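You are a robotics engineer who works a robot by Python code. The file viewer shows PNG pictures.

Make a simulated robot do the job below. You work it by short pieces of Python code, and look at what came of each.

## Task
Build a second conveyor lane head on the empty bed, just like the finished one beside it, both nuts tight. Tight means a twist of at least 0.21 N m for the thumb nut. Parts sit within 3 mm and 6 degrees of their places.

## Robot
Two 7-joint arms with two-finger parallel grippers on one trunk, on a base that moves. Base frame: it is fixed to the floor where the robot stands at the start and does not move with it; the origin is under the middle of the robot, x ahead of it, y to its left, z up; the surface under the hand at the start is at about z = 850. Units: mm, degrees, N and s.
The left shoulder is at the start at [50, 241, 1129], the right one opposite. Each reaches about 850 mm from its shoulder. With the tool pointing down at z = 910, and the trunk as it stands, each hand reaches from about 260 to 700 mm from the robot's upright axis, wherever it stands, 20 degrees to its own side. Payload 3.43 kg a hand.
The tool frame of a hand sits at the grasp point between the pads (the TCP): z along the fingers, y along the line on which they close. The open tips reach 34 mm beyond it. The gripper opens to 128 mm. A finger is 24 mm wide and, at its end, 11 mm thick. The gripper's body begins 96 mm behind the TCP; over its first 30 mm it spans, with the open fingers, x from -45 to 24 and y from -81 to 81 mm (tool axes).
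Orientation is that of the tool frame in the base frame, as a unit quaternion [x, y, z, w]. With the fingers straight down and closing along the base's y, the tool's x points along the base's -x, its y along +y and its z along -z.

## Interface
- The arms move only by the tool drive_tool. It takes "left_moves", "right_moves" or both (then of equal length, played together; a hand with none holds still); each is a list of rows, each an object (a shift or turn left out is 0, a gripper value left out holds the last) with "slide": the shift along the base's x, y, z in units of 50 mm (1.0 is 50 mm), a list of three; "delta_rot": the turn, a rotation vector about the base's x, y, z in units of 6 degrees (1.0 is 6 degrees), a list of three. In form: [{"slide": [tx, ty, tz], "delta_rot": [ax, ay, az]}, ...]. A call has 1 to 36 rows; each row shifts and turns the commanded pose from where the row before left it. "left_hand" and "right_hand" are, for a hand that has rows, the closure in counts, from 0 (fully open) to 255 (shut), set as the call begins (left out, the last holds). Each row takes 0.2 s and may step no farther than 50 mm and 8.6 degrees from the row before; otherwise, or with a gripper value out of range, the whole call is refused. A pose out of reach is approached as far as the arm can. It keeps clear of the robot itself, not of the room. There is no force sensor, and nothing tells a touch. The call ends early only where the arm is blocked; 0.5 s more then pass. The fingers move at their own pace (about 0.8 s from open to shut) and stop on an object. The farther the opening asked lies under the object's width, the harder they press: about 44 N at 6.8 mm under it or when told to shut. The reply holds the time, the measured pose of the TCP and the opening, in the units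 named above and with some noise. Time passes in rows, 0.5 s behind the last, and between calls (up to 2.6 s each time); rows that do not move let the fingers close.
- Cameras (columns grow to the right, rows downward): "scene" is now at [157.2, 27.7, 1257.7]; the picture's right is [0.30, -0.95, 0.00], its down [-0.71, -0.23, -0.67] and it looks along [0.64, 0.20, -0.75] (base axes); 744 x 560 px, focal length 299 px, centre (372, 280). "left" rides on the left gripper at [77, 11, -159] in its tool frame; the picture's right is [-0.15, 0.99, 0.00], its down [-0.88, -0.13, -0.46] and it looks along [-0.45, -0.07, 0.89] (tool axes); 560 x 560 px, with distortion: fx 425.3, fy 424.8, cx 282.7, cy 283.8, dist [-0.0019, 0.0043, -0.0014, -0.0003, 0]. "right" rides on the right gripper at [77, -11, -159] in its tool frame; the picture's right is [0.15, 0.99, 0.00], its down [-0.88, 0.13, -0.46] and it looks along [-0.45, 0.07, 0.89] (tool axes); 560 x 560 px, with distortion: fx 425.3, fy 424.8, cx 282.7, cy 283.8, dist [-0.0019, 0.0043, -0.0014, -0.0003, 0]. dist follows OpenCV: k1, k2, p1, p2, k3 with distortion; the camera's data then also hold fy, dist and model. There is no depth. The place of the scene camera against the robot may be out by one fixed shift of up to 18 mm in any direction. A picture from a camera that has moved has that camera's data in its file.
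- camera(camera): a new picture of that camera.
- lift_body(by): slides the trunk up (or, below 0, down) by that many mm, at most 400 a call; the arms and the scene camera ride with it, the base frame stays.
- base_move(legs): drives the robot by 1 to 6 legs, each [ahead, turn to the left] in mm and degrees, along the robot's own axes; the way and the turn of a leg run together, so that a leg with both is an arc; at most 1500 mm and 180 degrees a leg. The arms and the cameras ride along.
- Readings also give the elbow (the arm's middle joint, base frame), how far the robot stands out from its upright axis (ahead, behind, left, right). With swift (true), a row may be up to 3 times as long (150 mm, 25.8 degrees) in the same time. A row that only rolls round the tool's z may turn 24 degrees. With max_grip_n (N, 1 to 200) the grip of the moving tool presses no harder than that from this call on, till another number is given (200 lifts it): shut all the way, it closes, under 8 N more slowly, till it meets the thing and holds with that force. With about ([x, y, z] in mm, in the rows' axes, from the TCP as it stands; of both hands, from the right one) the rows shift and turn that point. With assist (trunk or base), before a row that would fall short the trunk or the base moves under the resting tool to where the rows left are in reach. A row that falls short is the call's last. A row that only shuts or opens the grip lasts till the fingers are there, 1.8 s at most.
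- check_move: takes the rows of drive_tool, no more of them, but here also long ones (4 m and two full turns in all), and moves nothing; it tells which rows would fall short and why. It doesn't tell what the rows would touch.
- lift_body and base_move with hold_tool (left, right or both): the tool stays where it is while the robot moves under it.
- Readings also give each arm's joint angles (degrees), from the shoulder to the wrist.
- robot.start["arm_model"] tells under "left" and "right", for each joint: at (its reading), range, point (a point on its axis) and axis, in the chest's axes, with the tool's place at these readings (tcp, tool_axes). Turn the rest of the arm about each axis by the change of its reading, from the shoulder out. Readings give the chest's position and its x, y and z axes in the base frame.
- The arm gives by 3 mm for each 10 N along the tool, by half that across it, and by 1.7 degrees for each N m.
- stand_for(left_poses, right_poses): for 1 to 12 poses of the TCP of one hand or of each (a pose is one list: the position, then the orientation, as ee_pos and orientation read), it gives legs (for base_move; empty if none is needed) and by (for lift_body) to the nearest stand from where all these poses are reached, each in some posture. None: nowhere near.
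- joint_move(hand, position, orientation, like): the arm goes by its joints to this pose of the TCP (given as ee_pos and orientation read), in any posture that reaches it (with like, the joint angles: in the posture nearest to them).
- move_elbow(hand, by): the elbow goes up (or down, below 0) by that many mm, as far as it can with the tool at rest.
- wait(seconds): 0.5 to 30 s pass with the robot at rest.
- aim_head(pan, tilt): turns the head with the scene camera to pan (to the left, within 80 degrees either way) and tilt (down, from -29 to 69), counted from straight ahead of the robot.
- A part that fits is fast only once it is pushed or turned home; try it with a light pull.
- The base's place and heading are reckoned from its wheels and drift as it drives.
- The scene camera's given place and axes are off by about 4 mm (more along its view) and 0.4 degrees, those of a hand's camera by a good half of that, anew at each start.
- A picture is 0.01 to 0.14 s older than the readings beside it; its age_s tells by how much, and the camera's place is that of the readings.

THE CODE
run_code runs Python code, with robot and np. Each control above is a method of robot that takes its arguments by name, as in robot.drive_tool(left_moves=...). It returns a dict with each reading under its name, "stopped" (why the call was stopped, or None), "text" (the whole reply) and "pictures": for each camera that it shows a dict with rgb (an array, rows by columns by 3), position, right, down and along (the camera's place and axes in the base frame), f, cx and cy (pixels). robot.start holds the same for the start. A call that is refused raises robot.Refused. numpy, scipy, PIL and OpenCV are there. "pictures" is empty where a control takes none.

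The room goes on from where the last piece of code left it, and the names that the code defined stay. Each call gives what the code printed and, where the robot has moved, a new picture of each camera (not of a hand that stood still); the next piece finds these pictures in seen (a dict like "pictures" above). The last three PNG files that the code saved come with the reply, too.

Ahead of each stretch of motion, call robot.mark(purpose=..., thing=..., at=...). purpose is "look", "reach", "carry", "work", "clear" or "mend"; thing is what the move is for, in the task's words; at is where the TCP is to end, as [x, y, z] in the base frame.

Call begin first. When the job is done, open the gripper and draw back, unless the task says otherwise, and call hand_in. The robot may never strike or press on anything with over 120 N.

Request:
begin()

```text
The code runs in /workdir/runs/start0.
time_s: 0.0
left_ee_pos: [308.3, 208.7, 1181.4]
left_orientation: [-0.001, 1.0, -0.001, 0.0]
left_opening: 128.1
left_joint angles: [140.0, 48.3, -92.5, 108.4, 134.6, -110.7, 68.1]
left_elbow: [191.2, 459.9, 1296.1]
right_ee_pos: [437.7, -52.9, 1136.5]
right_orientation: [-0.001, 1.0, 0.0, -0.001]
right_opening: 128.0
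right_joint angles: [114.9, 16.1, -79.3, 79.7, -68.2, 110.4, -110.1]
right_elbow: [321.1, -307.6, 1262.6]
trunk travel left (down, up): [-300.0, 101.0]
robot x, y, heading: [-0.8, -0.7, 0.3]
stands out: [482.0, 280.0, 521.0, 374.0]
chest position: [0.1, -0.7, 1129.4]
chest axes: [[1.0, 0.0, 0.0], [0.0, 1.0, 0.0], [0.0, 0.0, 1.0]]
head pan, tilt: [17.6, 48.2]
at 0 s; pictures: scene, right, left
```

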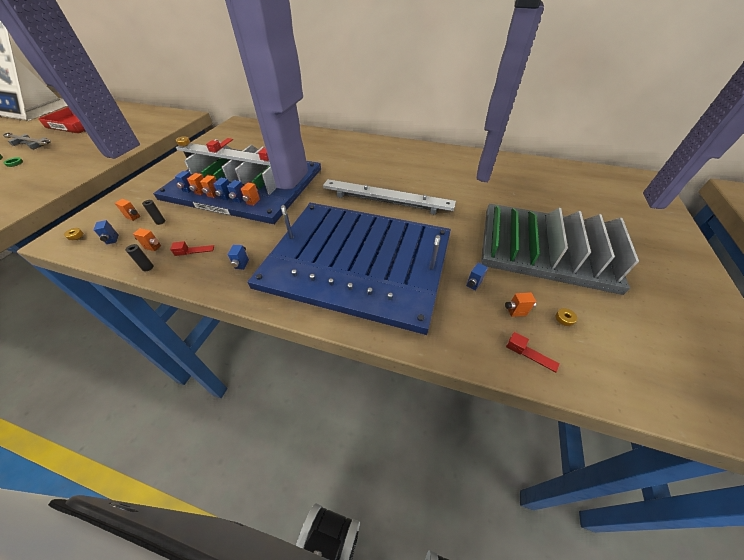

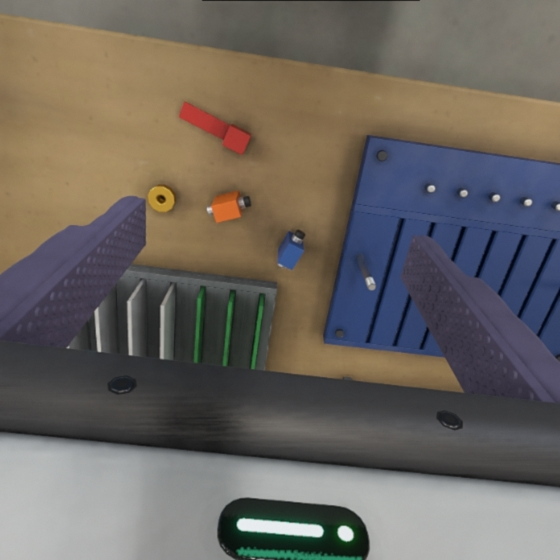

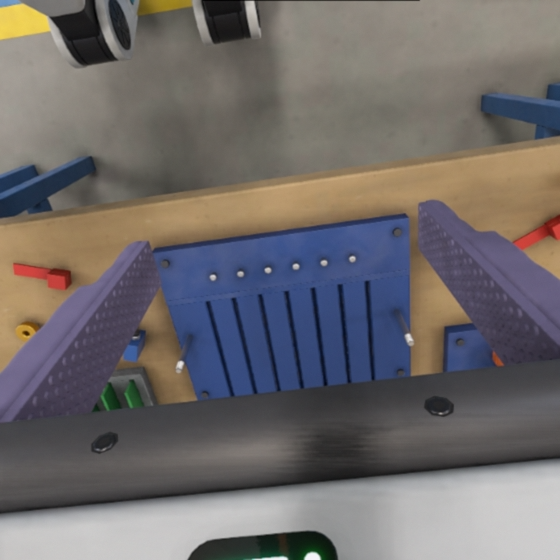

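```python
from PIL import Image
import cv2, json
print(robot.start.keys())
for k,v in robot.start.items():
    if k not in('pictures','text'): print(k, v)
P=robot.start['pictures']
for k,v in P.items():
    print(k,{a:b for a,b in v.items() if a!='rgb'})
def crop(img,x0,y0,x1,y1,s,name):
    im=Image.fromarray(img[y0:y1,x0:x1]).resize(((x1-x0)*s,(y1-y0)*s),Image.LANCZOS); im.save(name)
crop(P['scene']['rgb'],40,110,340,290,5,'a.png')
crop(P['scene']['rgb'],230,160,660,390,3,'b.png')
```

```text
dict_keys(['stopped', 'text', 'time_s', 'left_ee_pos', 'left_orientation', 'left_opening', 'left_joint angles', 'left_elbow', 'right_ee_pos', 'right_orientation', 'right_opening', 'right_joint angles', 'right_elbow', 'trunk travel left (down, up)', 'robot x, y, heading', 'stands out', 'chest position', 'chest axes', 'head pan, tilt', 'pictures', 'arm_model'])
stopped None
time_s 0.0
left_ee_pos [308.3, 208.7, 1181.4]
left_orientation [-0.001, 1.0, -0.001, 0.0]
left_opening 128.1
left_joint angles [140.0, 48.3, -92.5, 108.4, 134.6, -110.7, 68.1]
left_elbow [191.2, 459.9, 1296.1]
right_ee_pos [437.7, -52.9, 1136.5]
right_orientation [-0.001, 1.0, 0.0, -0.001]
right_opening 128.0
right_joint angles [114.9, 16.1, -79.3, 79.7, -68.2, 110.4, -110.1]
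right_elbow [321.1, -307.6, 1262.6]
trunk travel left (down, up) [-300.0, 101.0]
robot x, y, heading [-0.8, -0.7, 0.3]
stands out [482.0, 280.0, 521.0, 374.0]
chest position [0.1, -0.7, 1129.4]
chest axes [[1.0, 0.0, 0.0], [0.0, 1.0, 0.0], [0.0, 0.0, 1.0]]
head pan, tilt [17.6, 48.2]
arm_model {'left': {'at': [140.05, 48.28, -92.46, 108.44, 134.59, -110.65, 68.09], 'range': [[-66.0, 170.0], [-23.0, 147.0], [-147.0, 147.0], [2.0, 144.0], [-164.0, 164.0], [-115.0, 115.0], [-172.0, 172.0]], 'point': [[50.0, 176.7, 0.0], [50.0, 241.1, 0.0], [89.7, 310.6, 47.4], [192.7, 459.2, 169.0], [237.7, 386.0, 216.2], [309.2, 209.2, 288.6], [309.2, 209.0, 233.6]], 'axis': [[0.0, -1.0, 0.0], [-0.7666, 0.0, 0.6421], [-0.4273, -0.7464, -0.5101], [0.7453, 0.0286, -0.6661], [-0.3503, 0.8668, -0.3547], [-0.9272, -0.3746, 0.0004], [-0.0005, 0.0022, 1.0]], 'slides': [False, False, False, False, False, False, False], 'tcp': [309.3, 208.6, 52.6], 'tool_axes': [[-1.0, -0.0016, -0.0005], [-0.0016, 1.0, -0.0022], [0.0005, -0.0022, -1.0]]}, 'right': {'at': [114.95, 16.12, -79.35, 79.69, -68.2, 110.44, -110.14], 'range': [[-66.0, 170.0], [-23.0, 147.0], [-147.0, 147.0], [2.0, 144.0], [-164.0, 164.0], [-115.0, 115.0], [-172.0, 172.0]], 'point': [[50.0, -176.8, 0.0], [50.0, -241.2, 0.0], [131.0, -267.0, 37.7], [323.4, -308.3, 131.3], [370.9, -232.8, 171.9], [436.7, -53.4, 243.4], [436.8, -53.4, 188.4]], 'axis': [[0.0, -1.0, 0.0], [0.4218, 0.0, -0.9067], [0.8711, -0.2777, 0.4052], [-0.461, -0.1776, 0.8694], [0.3226, 0.8792, 0.3507], [-0.9388, 0.3446, -0.0003], [0.0008, 0.0013, -1.0]], 'slides': [False, False, False, False, False, False, False], 'tcp': [436.9, -53.1, 7.4], 'tool_axes': [[-1.0, 0.0002, -0.0008], [0.0002, 1.0, 0.0013], [0.0008, 0.0013, -1.0]]}}
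scene {'position': array([ 157.2,   27.7, 1257.7]), 'right': array([ 0.3029, -0.953 ,  0.    ]), 'down': array([-0.7104, -0.2258, -0.6666]), 'along': array([ 0.6353,  0.2019, -0.7454]), 'f': 298.7, 'cx': 372.0, 'cy': 280.0, 'age_s': 0.111}
right {'position': array([ 359.8,  -64.1, 1295.8]), 'right': array([-0.1472,  0.9891,  0.0016]), 'down': array([0.8803, 0.1302, 0.4562]), 'along': array([ 0.4511,  0.0686, -0.8899]), 'f': 425.3, 'cx': 282.7, 'cy': 283.8, 'fy': 424.8, 'dist': array([-0.0019,  0.0043, -0.0014, -0.0003,  0.    ]), 'model': 'radial', 'age_s': 0.119}
left {'position': array([ 232.1,  220.6, 1340.7]), 'right': array([ 0.1434,  0.9897, -0.0026]), 'down': array([ 0.8806, -0.1264,  0.4565]), 'along': array([ 0.4515, -0.0678, -0.8897]), 'f': 425.3, 'cx': 282.7, 'cy': 283.8, 'fy': 424.8, 'dist': array([-0.0019,  0.0043, -0.0014, -0.0003,  0.    ]), 'model': 'radial', 'age_s': 0.116}
at 0 s; pictures: a.png, b.png
```

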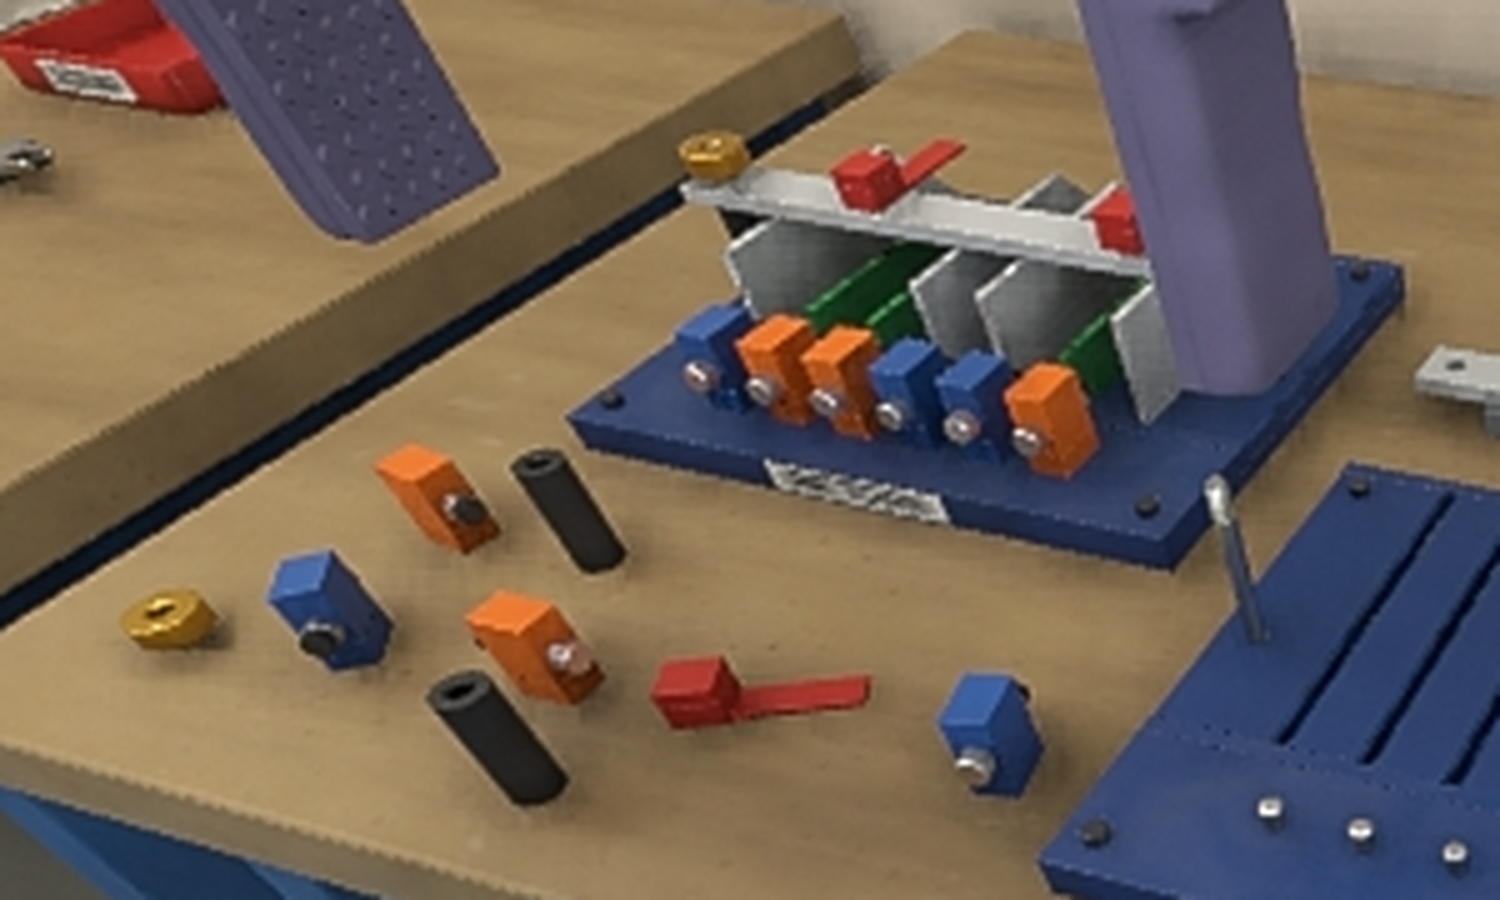

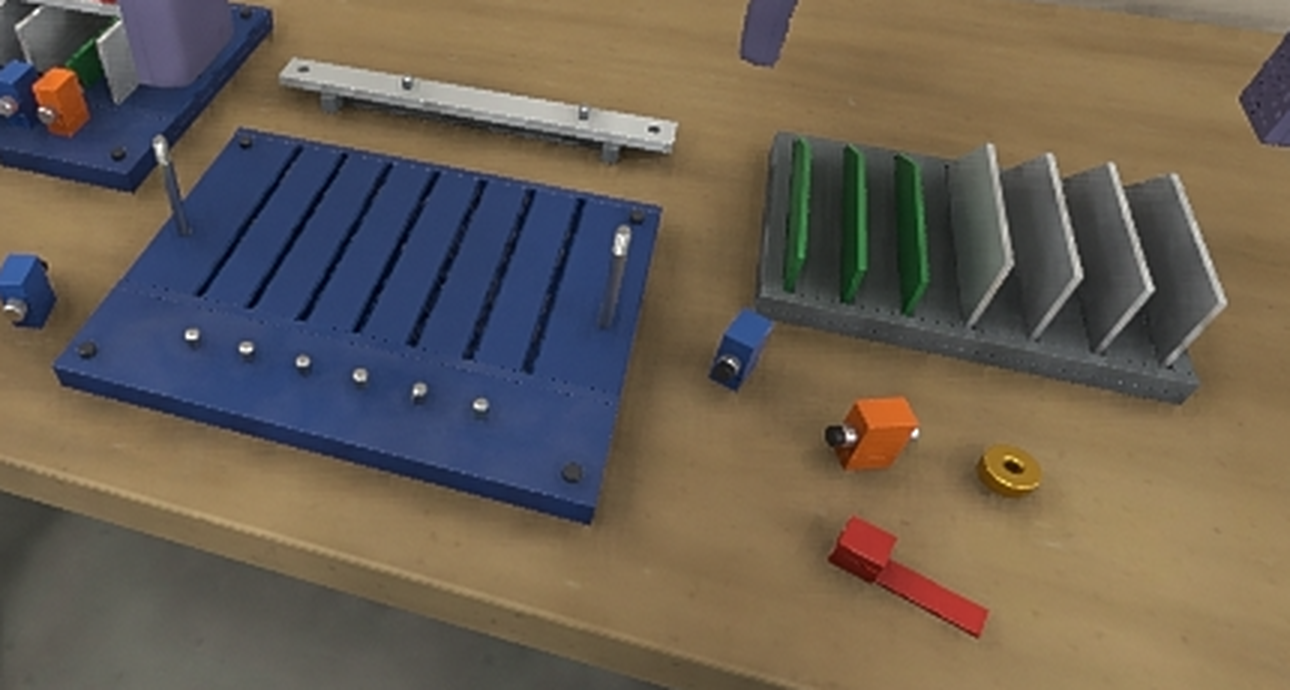

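```python
from scipy.spatial.transform import Rotation as Rot
from scipy.optimize import least_squares
np.set_printoptions(precision=1,suppress=True,linewidth=160)
def Kof(c):
    return np.array([[c['f'],0,c['cx']],[0,c.get('fy',c['f']),c['cy']],[0,0,1.]])
def Dof(c): return np.array(c.get('dist',np.zeros(5)),float)
def Rof(c):
    M=np.array([c['right'],c['down'],c['along']],float).T
    u,s,vt=np.linalg.svd(M); return u@vt
def ray(c,u,v):
    p=cv2.undistortPoints(np.array([[[u,v]]],float),Kof(c),Dof(c))[0,0]
    d=Rof(c)@np.array([p[0],p[1],1.]); return d/np.linalg.norm(d)
def onz(c,u,v,z):
    d=ray(c,u,v); o=np.array(c['position'],float); return o+d*(z-o[2])/d[2]
def proj(c,X):
    X=np.atleast_2d(np.array(X,float)); Y=(X-np.array(c['position']))@Rof(c)
    uv,_=cv2.projectPoints(Y,np.zeros(3),np.zeros(3),Kof(c),Dof(c)); return uv[:,0,:]
def tri(obs):
    A=np.zeros((3,3));b=np.zeros(3)
    for c,u,v in obs:
        d=ray(c,u,v);M=np.eye(3)-np.outer(d,d);A+=M;b+=M@np.array(c['position'])
    X=np.linalg.solve(A,b)
    return X,[np.round(proj(c,X)[0]-[u,v],1) for c,u,v in obs]
S0,R0,L0=P['scene'],P['right'],P['left']
# pins
sp=[(294,271.5),(312.3,276),(331,280.5),(350,285.3),(369.7,290),(390.2,295)]
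lp=[(352.5,258.5),(324.3,262.5),(296,266.3),(268,270),(240.5,273.5),(213,277)]
rp=[None,(559,207),(528,202.5),(496,198),(463.7,193.3),(431,188.5)]
for a,b,c in zip(sp,lp,rp):
    o=[(S0,*a),(L0,*b)]+([(R0,*c)] if c else [])
    print(tri(o), tri(o[1:])[0] if c else None)
for n,(u,v),z in [('bedFL',(249,283),866),('bedFR',(428,329),866),('bedBR',(450,229),866),('bedBL',(309,203),866),('refFL',(154,193),866),('refFR',(273,218),866),('refBR',(321,163),866),
  ('nutL',(74,233),858),('nutR',(567,316),858),('b1',(101,225),885),('o1',(123,203),885),('o2',(142,233),885),('b2',(236,249),885),('b3',(480,268),885),('o3',(523,297),885),('sp1',(148,202),900),('sp2',(132,248),900),
  ('fl1',(179,245),865),('fl2',(518,340),865),('barL',(331,183),870),('barR',(448,203),870),('rackFL',(483,257),865),('rackFR',(629,287),865),('rackBL',(489,204),865),('edge',(400,365),850),('edge2',(100,281),850)]:
    print(n,onz(S0,u,v,z))
```

```text
(array([451.7, 269. , 877.7]), [array([-3. ,  2.5]), array([-2.3,  5.1])]) None
(array([447.9, 232.9, 880.3]), [array([-3.6,  3.2]), array([-4.4,  3.1]), array([0.8, 4.1])]) [447.6 238.3 870.3]
(array([447.8, 198.8, 881.1]), [array([-3.9,  3.1]), array([-4.4,  3.1]), array([0.3, 3.9])]) [447.3 203.8 871.5]
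(array([447.8, 165. , 881. ]), [array([-3.9,  3. ]), array([-4.4,  3.1]), array([-0. ,  3.6])]) [447.5 169.4 871.6]
(array([447.9, 131.1, 881. ]), [array([-4.2,  3. ]), array([-4.6,  3.2]), array([-0.2,  3.6])]) [447.6 135.3 871.3]
(array([447.8,  97. , 881.3]), [array([-4.5,  3. ]), array([-4.8,  3.3]), array([-0.5,  3.4])]) [447.6 101.  871.3]
bedFL [419.4 336.1 866. ]
bedFR [420.9  21.4 866. ]
bedBR [675.5  22.5 866. ]
bedBL [672.5 342.6 866. ]
refFL [598.5 712.1 866. ]
refFR [597.5 392.  866. ]
refBR [854.2 394.1 866. ]
nutL [434.8 769.2 858. ]
nutR [ 519.  -188.9  858. ]
b1 [451.3 691.  885. ]
o1 [524.9 712.9 885. ]
o2 [456.2 592.8 885. ]
b2 [472. 391. 885.]
b3 [558.3 -41.6 885. ]
o3 [ 513.1 -111.6  885. ]
sp1 [528.9 638.5 900. ]
sp2 [405.6 554.1 900. ]
fl1 [464.9 524.5 865. ]
fl2 [ 443.3 -110.4  865. ]
barL [761.5 325.3 870. ]
barR [762.5  39.6 870. ]
rackFL [611.3 -48.6 865. ]
rackFR [ 610.9 -294.   865. ]
rackBL [794.7 -50.  865. ]
edge [358.4  48.8 850. ]
edge2 [351.9 610.6 850. ]
at 0 s; pictures: none, as the robot has not moved
```

```python
print('wheel',tri([(S0,335,530),(L0,228,15)]))
for n,(u,v) in [('legL1',(222,395)),('legL2',(185,383)),('legR1',(522,505)),('legR2',(582,528)),('w',(340,545)),('w2',(440,558))]:
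    print(n,onz(S0,u,v,0))
for n,(u,v) in [('legL',(483,105)),('legR',(92,165)),('w1',(228,42)),('w2',(90,66))]:
    print(n,onz(L0,u,v,0),onz(L0,u,v,80))
q=[0,1,0,0]
def qyaw(a): return list((Rot.from_euler('z',a,degrees=True)*Rot.from_quat([0,1,0,0])).as_quat())
r=robot.stand_for(left_poses=[[435,769,880]+q,[525,713,890]+q,[447,270,900]+q,[447,135,900]+q,[560,320,960]+q,[762,182,890]+q],right_poses=[[700,-275,930]+q,[700,-275,1000]+q,[590,285,920]+q,[590,285,1000]+q,[443,-110,880]+q,[447,101,900]+q,[519,-189,880]+q])
print(r['text'])
crop(S0['rgb'],0,280,744,560,2,'a.png')
crop(L0['rgb'],0,0,560,280,2,'b.png')
```

```text
wheel (array([146.5, 121.4, 394.7]), [array([-5.2,  6. ]), array([-2.2,  8.6])])
legL1 [420.4 772.7   0. ]
legL2 [416.  957.1   0. ]
legR1 [ 411.5 -422.7    0. ]
legR2 [ 407.4 -607.1    0. ]
w [131.4 125.3   0. ]
w2 [ 196.9 -179.7    0. ]
legL [416.7 779.3   0. ] [405.7 745.9  80. ]
legR [ 418.9 -407.3    0. ] [ 407.7 -369.8   80. ]
w1 [153.9  77.    0. ] [158.5  85.6  80. ]
w2 [ 156.2 -317.9    0. ] [ 160.7 -285.8   80. ]
legs: None
by: None
at 0 s; pictures: scene, a.png, b.png
```

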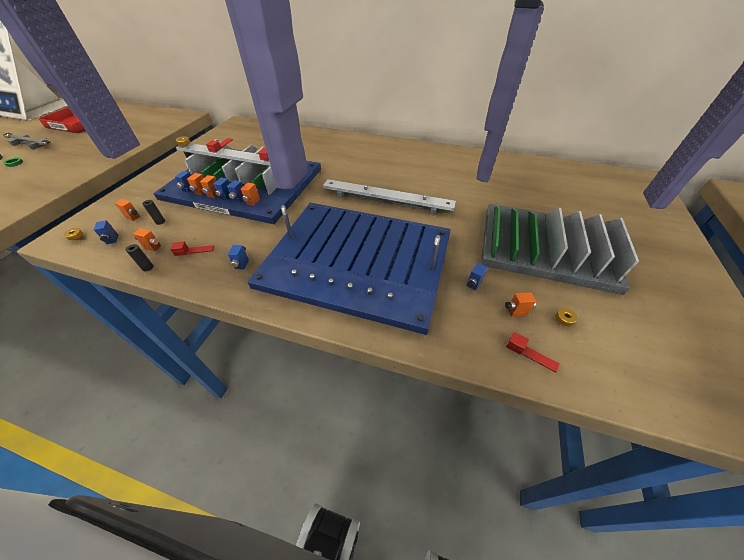

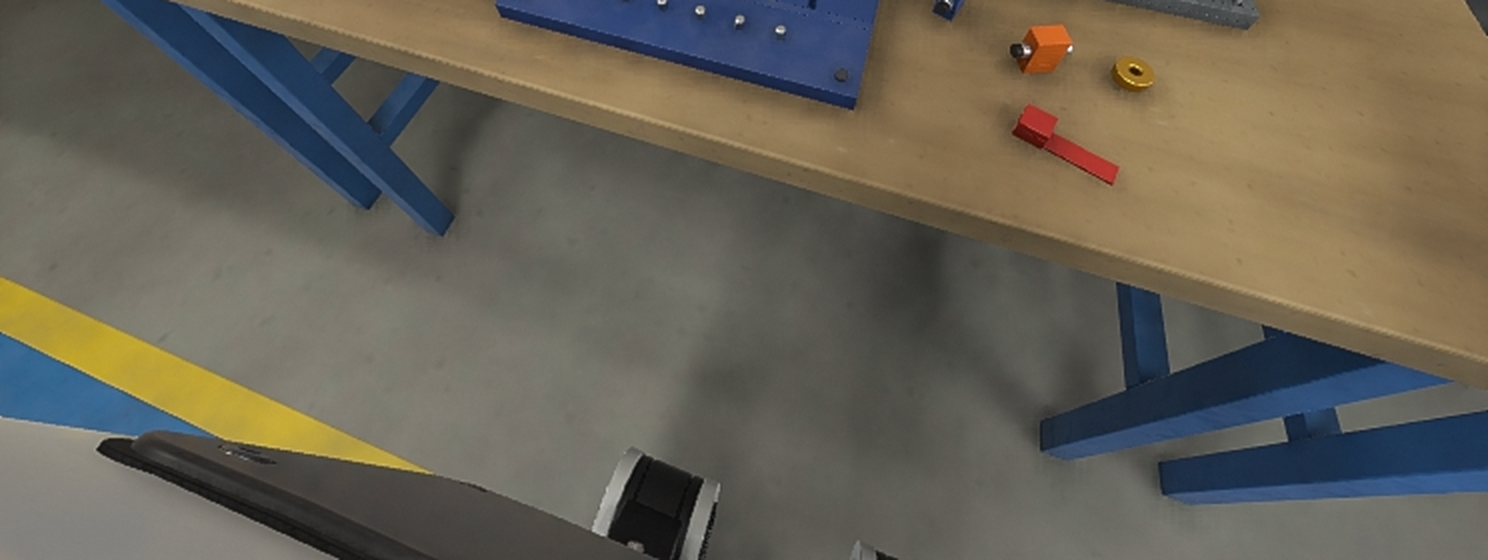

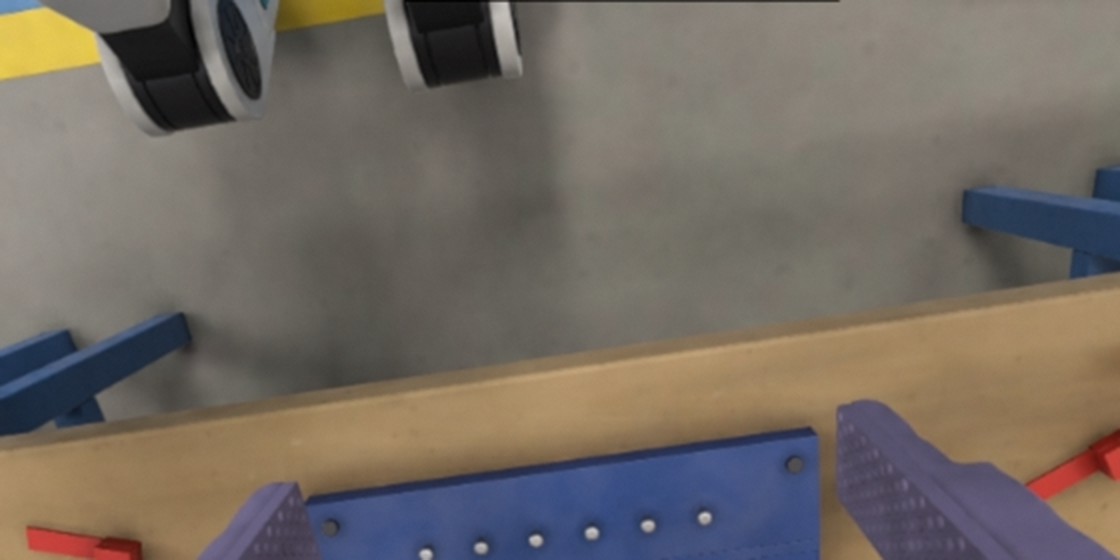

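```python
AM=robot.start['arm_model']
def fk(h,q,full=False):
    m=AM[h];R=np.eye(3);t=np.zeros(3);pts=[];axs=[]
    for i in range(7):
        a=np.array(m['axis'][i]);a=a/np.linalg.norm(a);p=np.array(m['point'][i])
        pts.append(R@p+t);axs.append(R@a)
        Ri=Rot.from_rotvec(a*np.radians(q[i]-m['at'][i])).as_matrix()
        t=t+R@(p-Ri@p);R=R@Ri
    T=R@np.array(m['tcp'])+t; A=R@np.array(m['tool_axes']).T
    return (T,A,np.array(pts),np.array(axs)) if full else (T,A)
def Ryaw(a): return (Rot.from_euler('z',a,degrees=True)*Rot.from_quat([0,1,0,0])).as_matrix()
def ik(h,pos,R,q0=None,w=0.02):
    m=AM[h];rg=np.array(m['range']);q0=np.array(m['at'] if q0 is None else q0,float)
    def f(q):
        T,A=fk(h,q);return np.r_[T-pos,300*Rot.from_matrix(A@R.T).as_rotvec(),w*(q-q0)]
    s=least_squares(f,np.clip(q0,rg[:,0]+1.1,rg[:,1]-1.1),bounds=(rg[:,0]+1,rg[:,1]-1))
    return s.x,np.linalg.norm(s.fun[:6])
for bx,by,bz in [(150,182,1129),(120,182,1129),(180,182,1129)]:
    print(bx,by,bz)
    for h,p in [('left',(435,769,880)),('left',(525,713,890)),('left',(447,270,905)),('left',(447,170,905)),('left',(560,320,960)),('left',(762,182,890)),('left',(762,230,890)),('left',(406,554,900)),('right',(700,-275,930)),('right',(700,-275,1000)),('right',(590,285,920)),('right',(590,285,1000)),('right',(443,-110,880)),('right',(447,101,905)),('right',(447,240,905)),('right',(519,-189,880)),('right',(560,45,960))]:
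        q,e=ik(h,np.array(p)-[bx,by,bz],Ryaw(0));print(h,p,q,round(e,1))
for kw in [dict(left_poses=[[762,182,890]+[0,1,0,0]]),dict(left_poses=[[762,182,890]+[0,1,0,0],[435,769,880]+[0,1,0,0]]),dict(right_poses=[[700,-275,930]+[0,1,0,0],[590,285,920]+[0,1,0,0]])]:
    print(robot.stand_for(**kw)['text'])
```

```text
150 182 1129
left (435, 769, 880) [ 113.   106.5 -109.1  101.1   84.3  -94.3   -4.5] 0.0
left (525, 713, 890) [ 115.9   89.  -116.9   96.7   90.3  -89.     7.6] 0.0
left (447, 270, 905) [ 109.6   29.8 -105.9  130.7   99.3  -74.7   97.3] 0.0
left (447, 170, 905) [ 110.5    9.1 -104.7  116.8  103.8  -71.4  102.8] 0.0
left (560, 320, 960) [ 114.2   36.8 -106.3  110.6  107.6  -82.3   69.8] 0.0
left (762, 182, 890) [  92.   -18.1 -112.8   11.3  113.3  -87.4   28.5] 0.4
left (762, 230, 890) [  96.1   -3.1 -111.2   34.7  111.3  -83.1   35.4] 0.0
left (406, 554, 900) [ 117.3  101.4 -112.9  140.5   89.7  -96.5   40.1] 0.0
right (700, -275, 930) [  93.9   53.8  -89.4   62.4  -90.    94.2 -171. ] 3.5
right (700, -275, 1000) [ 101.    52.2  -87.9   60.3  -90.   102.3 -171. ] 7.7
right (590, 285, 920) [  96.1   -6.7  -92.8   70.6  -83.2   88.7 -102.9] 0.0
right (590, 285, 1000) [ 103.9   -7.6  -87.9   66.9  -77.4   95.5 -104.7] 0.0
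right (443, -110, 880) [  94.2   79.3  -97.7  139.6  -92.2   87.1 -119.7] 0.0
right (447, 101, 905) [ 93.7  30.3 -90.8 129.9 -86.9  88.7 -80.4] 0.0
right (447, 240, 905) [ 95.3   2.7 -92.  108.7 -85.6  86.7 -74.2] 0.0
right (519, -189, 880) [  94.6   80.1  -97.6  118.9  -90.8   87.  -141.2] 0.0
right (560, 45, 960) [  98.7   38.1  -87.8  110.5  -80.9   94.7 -107.1] 0.0
120 182 1129
left (435, 769, 880) [ 114.3  100.8 -112.2   96.5   85.8  -92.2   -3.4] 0.0
left (525, 713, 890) [ 114.8   82.8 -118.3   90.4   93.   -86.3    6.8] 0.0
left (447, 270, 905) [ 109.2   29.9 -106.8  125.1  100.   -75.    91.4] 0.0
left (447, 170, 905) [ 109.6    9.9 -105.5  111.8  104.3  -72.2   97. ] 0.0
left (560, 320, 960) [ 113.1   34.5 -106.7  103.6  107.7  -82.7   65.2] 0.0
left (762, 182, 890) [  91.3  -18.8 -113.9    7.6  114.2  -85.5   25.7] 21.9
left (762, 230, 890) [  91.3  -14.6 -113.4    7.7  113.6  -87.1   21.7] 8.9
left (406, 554, 900) [ 117.3   95.1 -114.5  135.1   90.3  -93.6   40.6] 0.0
right (700, -275, 930) [  94.7   49.1  -91.3   56.5  -90.    92.5 -171. ] 17.2
right (700, -275, 1000) [ 101.6   47.9  -90.    54.8  -90.   100.  -171. ] 22.0
right (590, 285, 920) [  95.8   -8.9  -93.2   61.9  -83.1   89.1 -109.4] 0.0
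right (590, 285, 1000) [ 103.5  -10.1  -88.7   57.8  -78.2   96.1 -111.4] 0.0
right (443, -110, 880) [  93.8   75.3  -97.1  133.4  -91.6   86.9 -121.8] 0.0
right (447, 101, 905) [ 93.7  30.6 -91.2 124.4 -87.   88.8 -86.3] 0.0
right (447, 240, 905) [ 95.    3.6 -92.2 103.8 -85.6  87.  -80. ] 0.0
right (519, -189, 880) [  94.    75.2  -97.   112.4  -90.3   86.7 -142.9] 0.0
right (560, 45, 960) [  98.5   35.9  -88.4  103.5  -81.8   94.8 -112. ] 0.0
180 182 1129
left (435, 769, 880) [ 111.6  112.1 -106.2  105.2   83.3  -95.9   -6.1] 0.0
left (525, 713, 890) [ 116.    95.1 -114.6  102.4   88.1  -91.8    7.7] 0.0
left (447, 270, 905) [ 109.8   28.9 -104.9  136.    98.8  -74.3  103.6] 0.0
left (447, 170, 905) [ 111.3    7.7 -103.7  121.4  103.3  -70.4  108.8] 0.0
left (560, 320, 960) [ 115.3   38.7 -105.8  117.2  107.8  -81.8   74.5] 0.0
left (762, 182, 890) [  97.6   -5.2 -110.8   41.9  111.2  -81.7   44.2] 0.0
left (762, 230, 890) [  98.9    3.9 -110.5   52.   109.5  -80.2   44.7] 0.0
left (406, 554, 900) [ 114.5  106.8 -109.   143.    90.6  -98.6   37.5] 9.6
right (700, -275, 930) [  96.9   59.6  -93.7   71.5  -87.4   93.2 -168.2] 0.0
right (700, -275, 1000) [ 103.8   57.5  -91.6   68.   -86.9  102.1 -169.3] 0.0
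right (590, 285, 920) [ 96.4  -5.3 -92.4  78.2 -83.2  88.4 -96.8] 0.0
right (590, 285, 1000) [104.3  -5.9 -87.2  74.6 -76.6  94.9 -98.5] 0.0
right (443, -110, 880) [  98.9   82.4 -102.8  143.   -91.4   87.  -119.5] 9.7
right (447, 101, 905) [ 93.7  29.2 -90.5 135.1 -86.8  88.6 -74.1] 0.0
right (447, 240, 905) [ 95.6   1.2 -91.7 113.1 -85.5  86.3 -68.3] 0.0
right (519, -189, 880) [  95.2   85.   -98.1  125.   -91.3   87.3 -140. ] 0.0
right (560, 45, 960) [  99.    39.9  -87.2  117.1  -79.9   94.5 -102.3] 0.0
legs: [[0.0, -18.4], [237.2, 0.0], [0.0, 18.4]]
by: 0.0
legs: [[0.0, 18.4], [237.2, 0.0], [0.0, -18.4]]
by: 0.0
legs: [[0.0, 33.7], [270.4, 0.0], [0.0, -33.7]]
by: 0.0
at 0 s; pictures: scene
```

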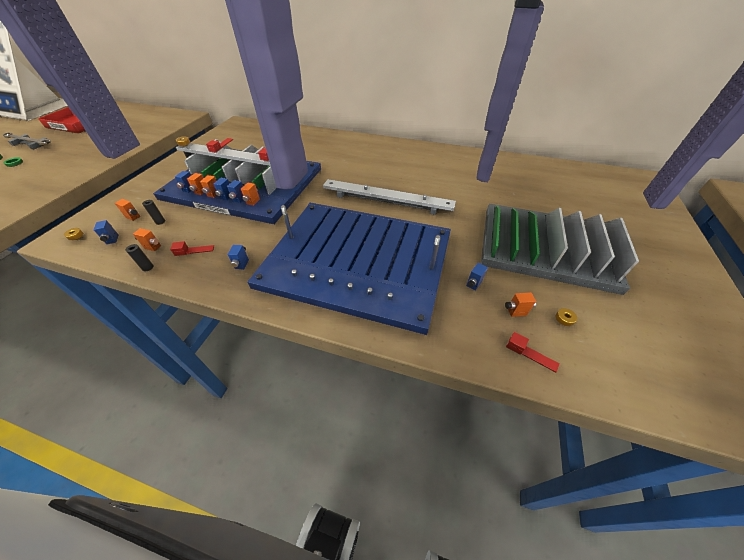

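```python
import pickle,copy
LOG=[]
def snap(name,n=4):
    ims=[];rs=[]
    for i in range(n):
        r=robot.camera(camera=name);c=r['pictures'][name];ims.append(c['rgb'].astype(np.float32));rs.append(r)
    c=dict(c);c['rgb']=np.clip(np.mean(ims,0)+.5,0,255).astype(np.uint8);c['name']=name
    for k in('position','right','down','along'): c[k]=np.mean([r['pictures'][name][k] for r in rs],0)
    c['r']={k:v for k,v in rs[-1].items() if k not in('pictures',)}
    c['rs']=[{k:v for k,v in r.items() if k not in('pictures',)} for r in rs]
    c['id']=len(LOG);LOG.append(c);return c
S0=snap('scene');L0=snap('left');R0=snap('right')
print(S0['r']); print(L0['r'])
robot.mark(purpose='reach',thing='empty bed and its parts',at=[470,380,1181])
r=robot.base_move(legs=[[40,65],[100,0],[110,-65]])
print(r['text'])
```

```text
{'stopped': None, 'text': 'taken', 'taken': ''}
{'stopped': None, 'text': 'taken', 'taken': ''}
time_s: 6.9
left_ee_pos: [476.0, 378.6, 1181.3]
left_orientation: [-0.003, 1.0, 0.0, 0.0]
left_opening: 128.1
left_joint angles: [139.9, 48.3, -92.4, 108.4, 134.5, -110.7, 68.1]
left_elbow: [360.1, 627.4, 1298.8]
right_ee_pos: [605.0, 117.0, 1136.9]
right_orientation: [-0.001, 1.0, 0.002, 0.0]
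right_opening: 128.0
right_joint angles: [114.9, 16.1, -79.3, 79.8, -68.2, 110.4, -110.1]
right_elbow: [494.1, -140.4, 1260.9]
trunk travel left (down, up): [-300.0, 101.0]
robot x, y, heading: [168.7, 170.7, 0.3]
stands out: [482.0, 280.0, 521.0, 374.0]
chest position: [167.4, 169.2, 1127.7]
chest axes: [[1.0, 0.0039, 0.0001], [-0.0039, 1.0, -0.0002], [-0.0001, 0.0002, 1.0]]
head pan, tilt: [17.6, 48.2]
at 7 s; pictures: scene, right, left
```

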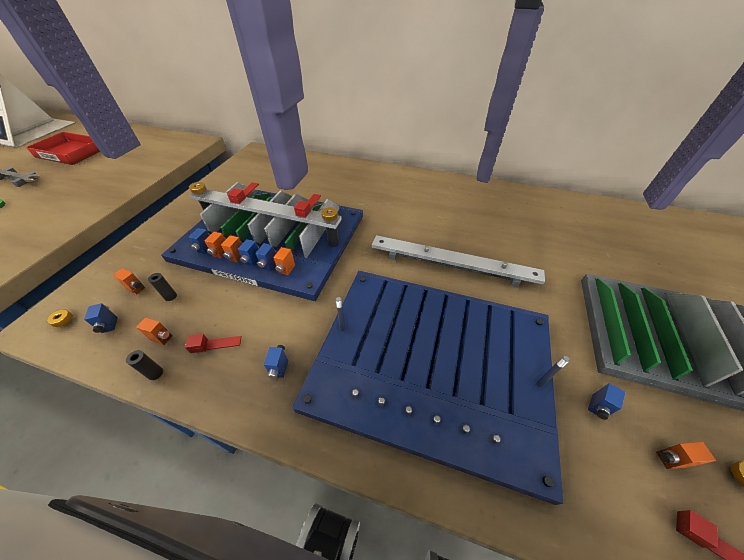

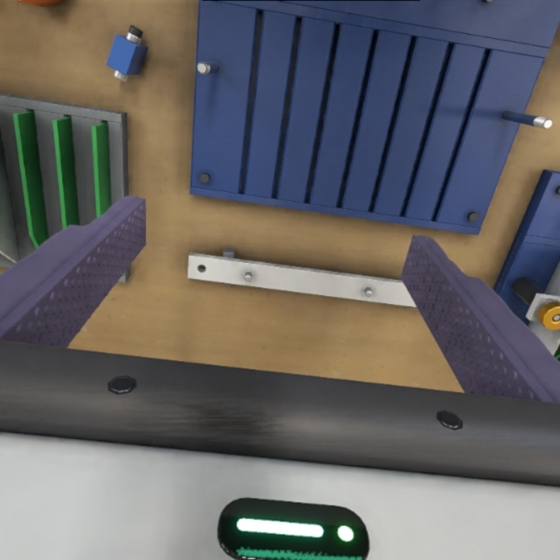

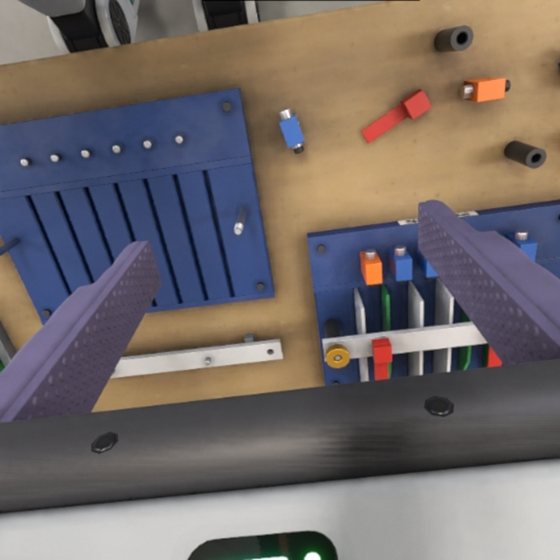

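```python
S1=snap('scene',8);L1=snap('left',6);R1=snap('right',6)
for c in (S1,L1,R1): print({a:b for a,b in c.items() if a not in('rgb','r','rs')})
def crop(img,x0,y0,x1,y1,s,name,rot=False,grid=0):
    if isinstance(img,dict): img=img['rgb']
    a=cv2.resize(img[y0:y1,x0:x1],None,fx=s,fy=s,interpolation=cv2.INTER_CUBIC)
    a=np.ascontiguousarray(a)
    if grid:
        for x in range((x0//grid+1)*grid,x1,grid):
            X=int((x-x0+.5)*s);cv2.line(a,(X,0),(X,8),(255,255,0),1);cv2.putText(a,str(x),(X-12,20),0,.4,(255,255,0),1)
        for y in range((y0//grid+1)*grid,y1,grid):
            Y=int((y-y0+.5)*s);cv2.line(a,(0,Y),(8,Y),(255,255,0),1);cv2.putText(a,str(y),(10,Y+4),0,.4,(255,255,0),1)
    if rot:a=a[::-1,::-1]
    Image.fromarray(a).save(name)
crop(S1,150,165,380,310,6,'a.png',grid=20)
crop(L1,290,190,560,400,5,'b.png',grid=20)
crop(S1,30,250,310,400,5,'c.png',grid=20)
```

```text
{'position': array([ 325. ,  197.1, 1257.7]), 'right': array([ 0.3, -1. ,  0. ]), 'down': array([-0.7, -0.2, -0.7]), 'along': array([ 0.6,  0.2, -0.7]), 'f': 298.7, 'cx': 372.0, 'cy': 280.0, 'age_s': 0.12, 'name': 'scene', 'id': 3}
{'position': array([ 400. ,  389.2, 1340.2]), 'right': array([ 0.1,  1. , -0. ]), 'down': array([ 0.9, -0.1,  0.5]), 'along': array([ 0.5, -0.1, -0.9]), 'f': 425.3, 'cx': 282.7, 'cy': 283.8, 'fy': 424.8, 'dist': array([-0.,  0., -0., -0.,  0.]), 'model': 'radial', 'age_s': 0.126, 'name': 'left', 'id': 4}
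{'position': array([ 528.6,  103.6, 1294.4]), 'right': array([-0.1,  1. ,  0. ]), 'down': array([0.9, 0.1, 0.5]), 'along': array([ 0.5,  0.1, -0.9]), 'f': 425.3, 'cx': 282.7, 'cy': 283.8, 'fy': 424.8, 'dist': array([-0.,  0., -0., -0.,  0.]), 'model': 'radial', 'age_s': 0.129, 'name': 'right', 'id': 5}
at 7 s; pictures: a.png, b.png, c.png
```

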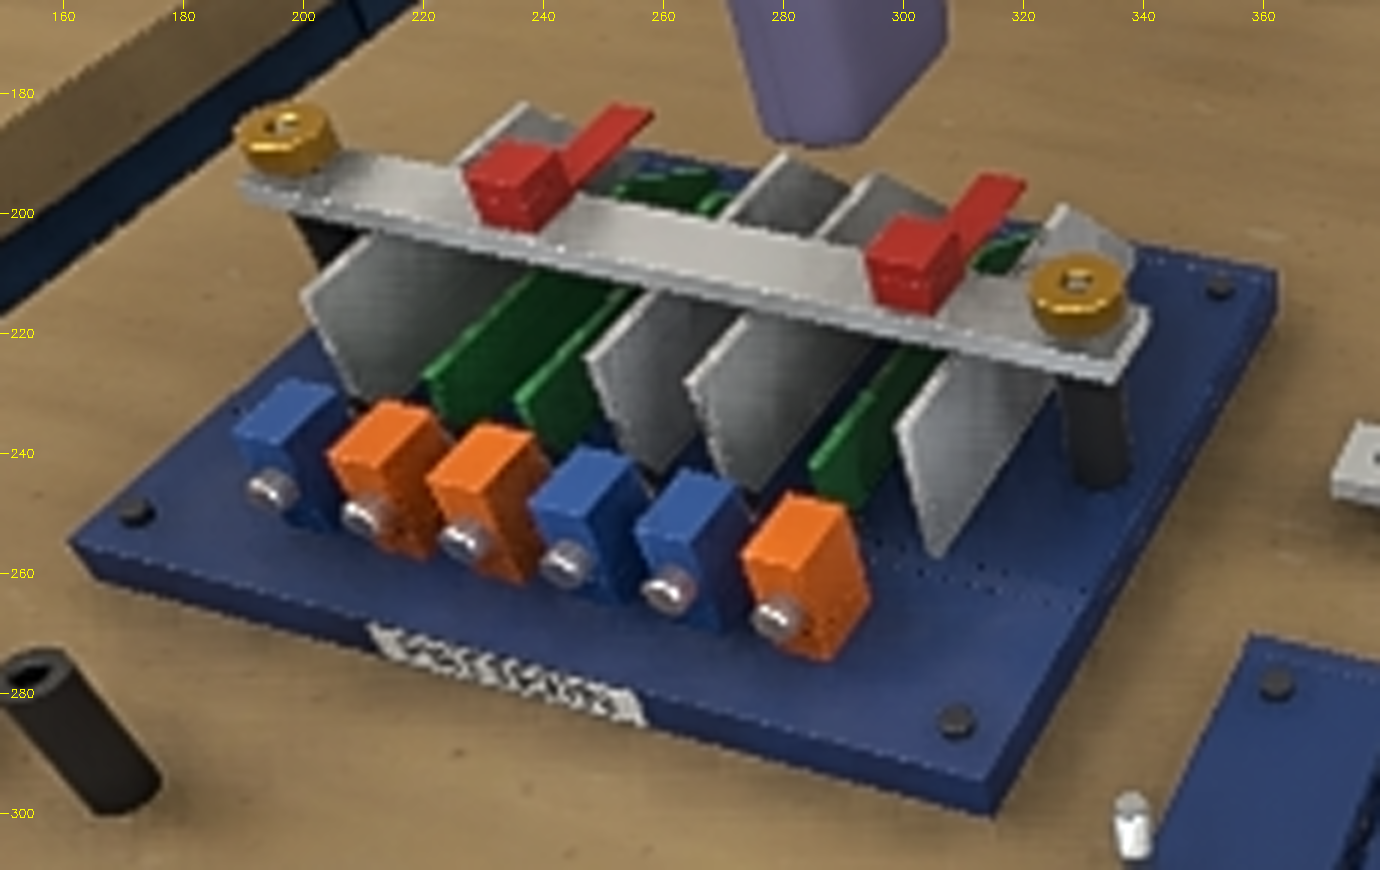

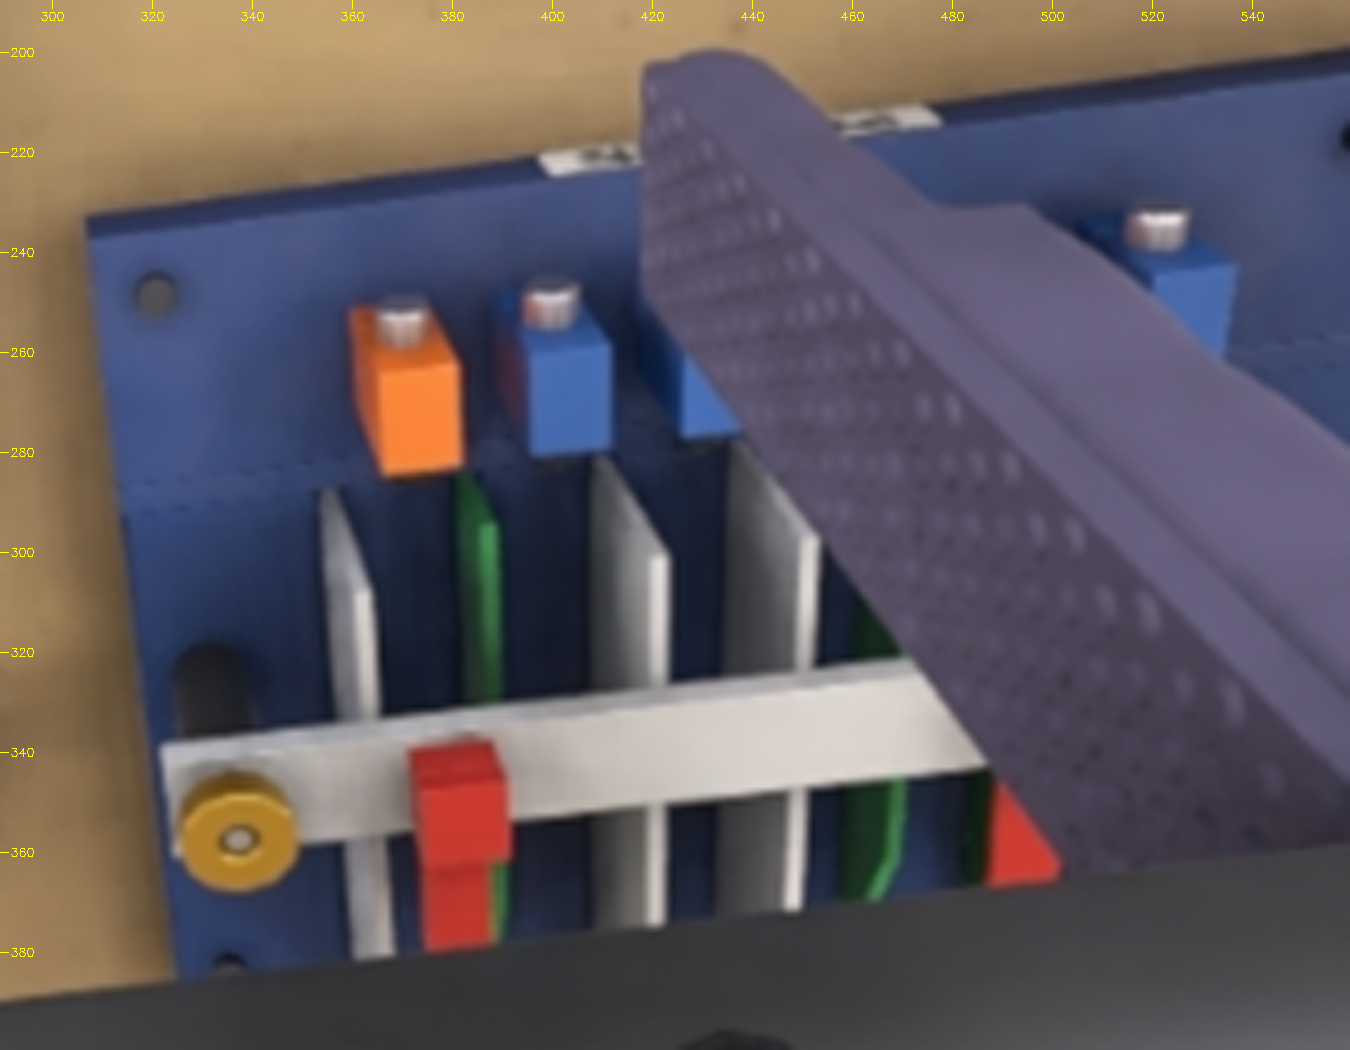

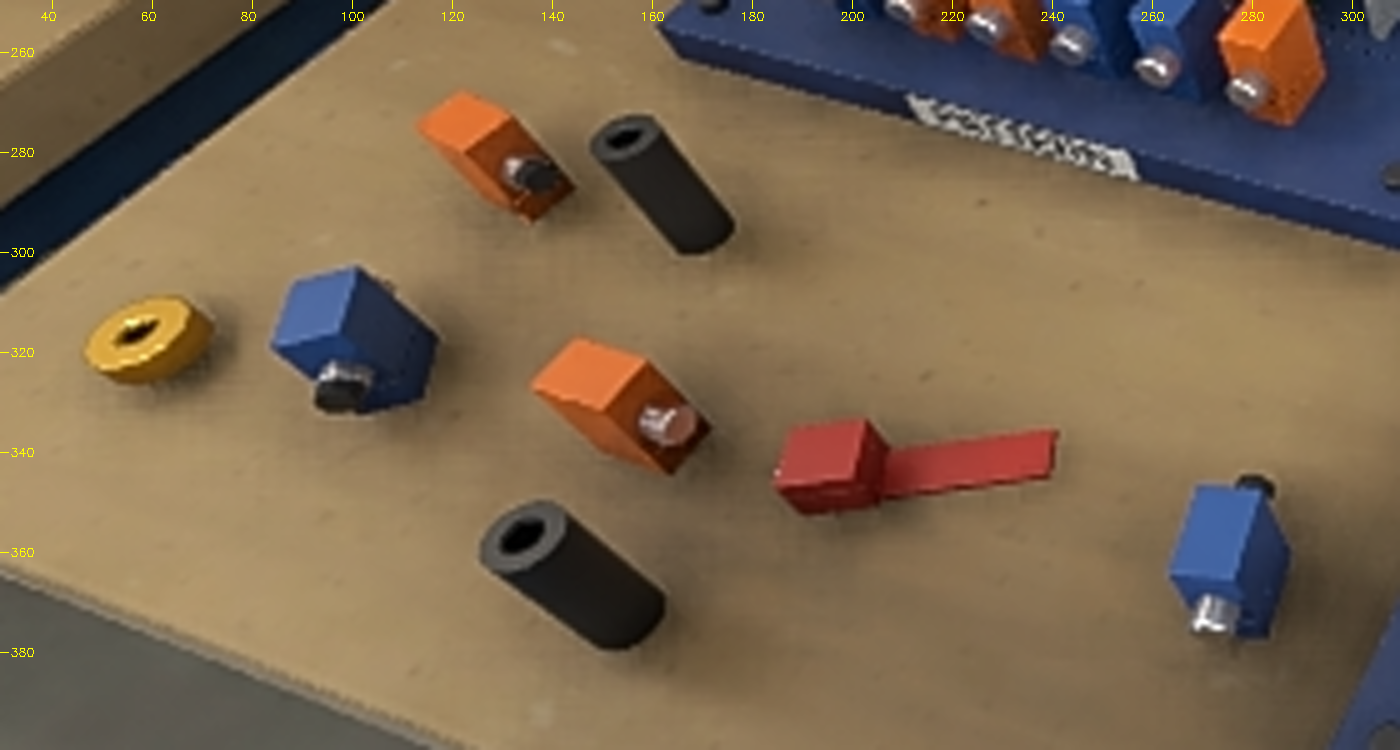

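```python
np.set_printoptions(precision=4)
for nm in ('left','right','scene'):
  for i in range(4):
    c=robot.camera(camera=nm)['pictures'][nm];print(nm,c['position'],c['right'],c['along'])
np.set_printoptions(precision=1)
crop(R1,0,0,280,330,4,'a.png',grid=20)
crop(R0,60,80,340,390,4,'b.png',grid=20)
crop(S1,570,260,744,560,4,'c.png',grid=20)
```

```text
left [ 400.   389.2 1340.2] [ 0.1398  0.9902 -0.0021] [ 0.4516 -0.0656 -0.8898]
left [ 400.   389.2 1340.2] [ 0.1398  0.9902 -0.0021] [ 0.4516 -0.0656 -0.8898]
left [ 400.   389.2 1340.2] [ 0.1398  0.9902 -0.0021] [ 0.4516 -0.0656 -0.8898]
left [ 400.   389.2 1340.2] [ 0.1398  0.9902 -0.0021] [ 0.4516 -0.0656 -0.8898]
right [ 528.6  103.6 1294.4] [-0.1497  0.9888  0.0009] [ 0.4509  0.0691 -0.8899]
right [ 528.6  103.6 1294.4] [-0.1497  0.9888  0.0009] [ 0.4509  0.0691 -0.8899]
right [ 528.6  103.6 1294.4] [-0.1497  0.9888  0.0009] [ 0.4509  0.0691 -0.8899]
right [ 528.6  103.6 1294.4] [-0.1497  0.9888  0.0009] [ 0.4509  0.0691 -0.8899]
scene [ 325.   197.1 1257.7] [ 0.3066 -0.9518  0.0003] [ 0.6345  0.2042 -0.7455]
scene [ 325.   197.1 1257.7] [ 0.3066 -0.9518  0.0003] [ 0.6345  0.2042 -0.7455]
scene [ 325.   197.1 1257.7] [ 0.3066 -0.9518  0.0003] [ 0.6345  0.2042 -0.7455]
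scene [ 325.   197.1 1257.7] [ 0.3066 -0.9518  0.0003] [ 0.6345  0.2042 -0.7455]
at 7 s; pictures: a.png, b.png, c.png
```

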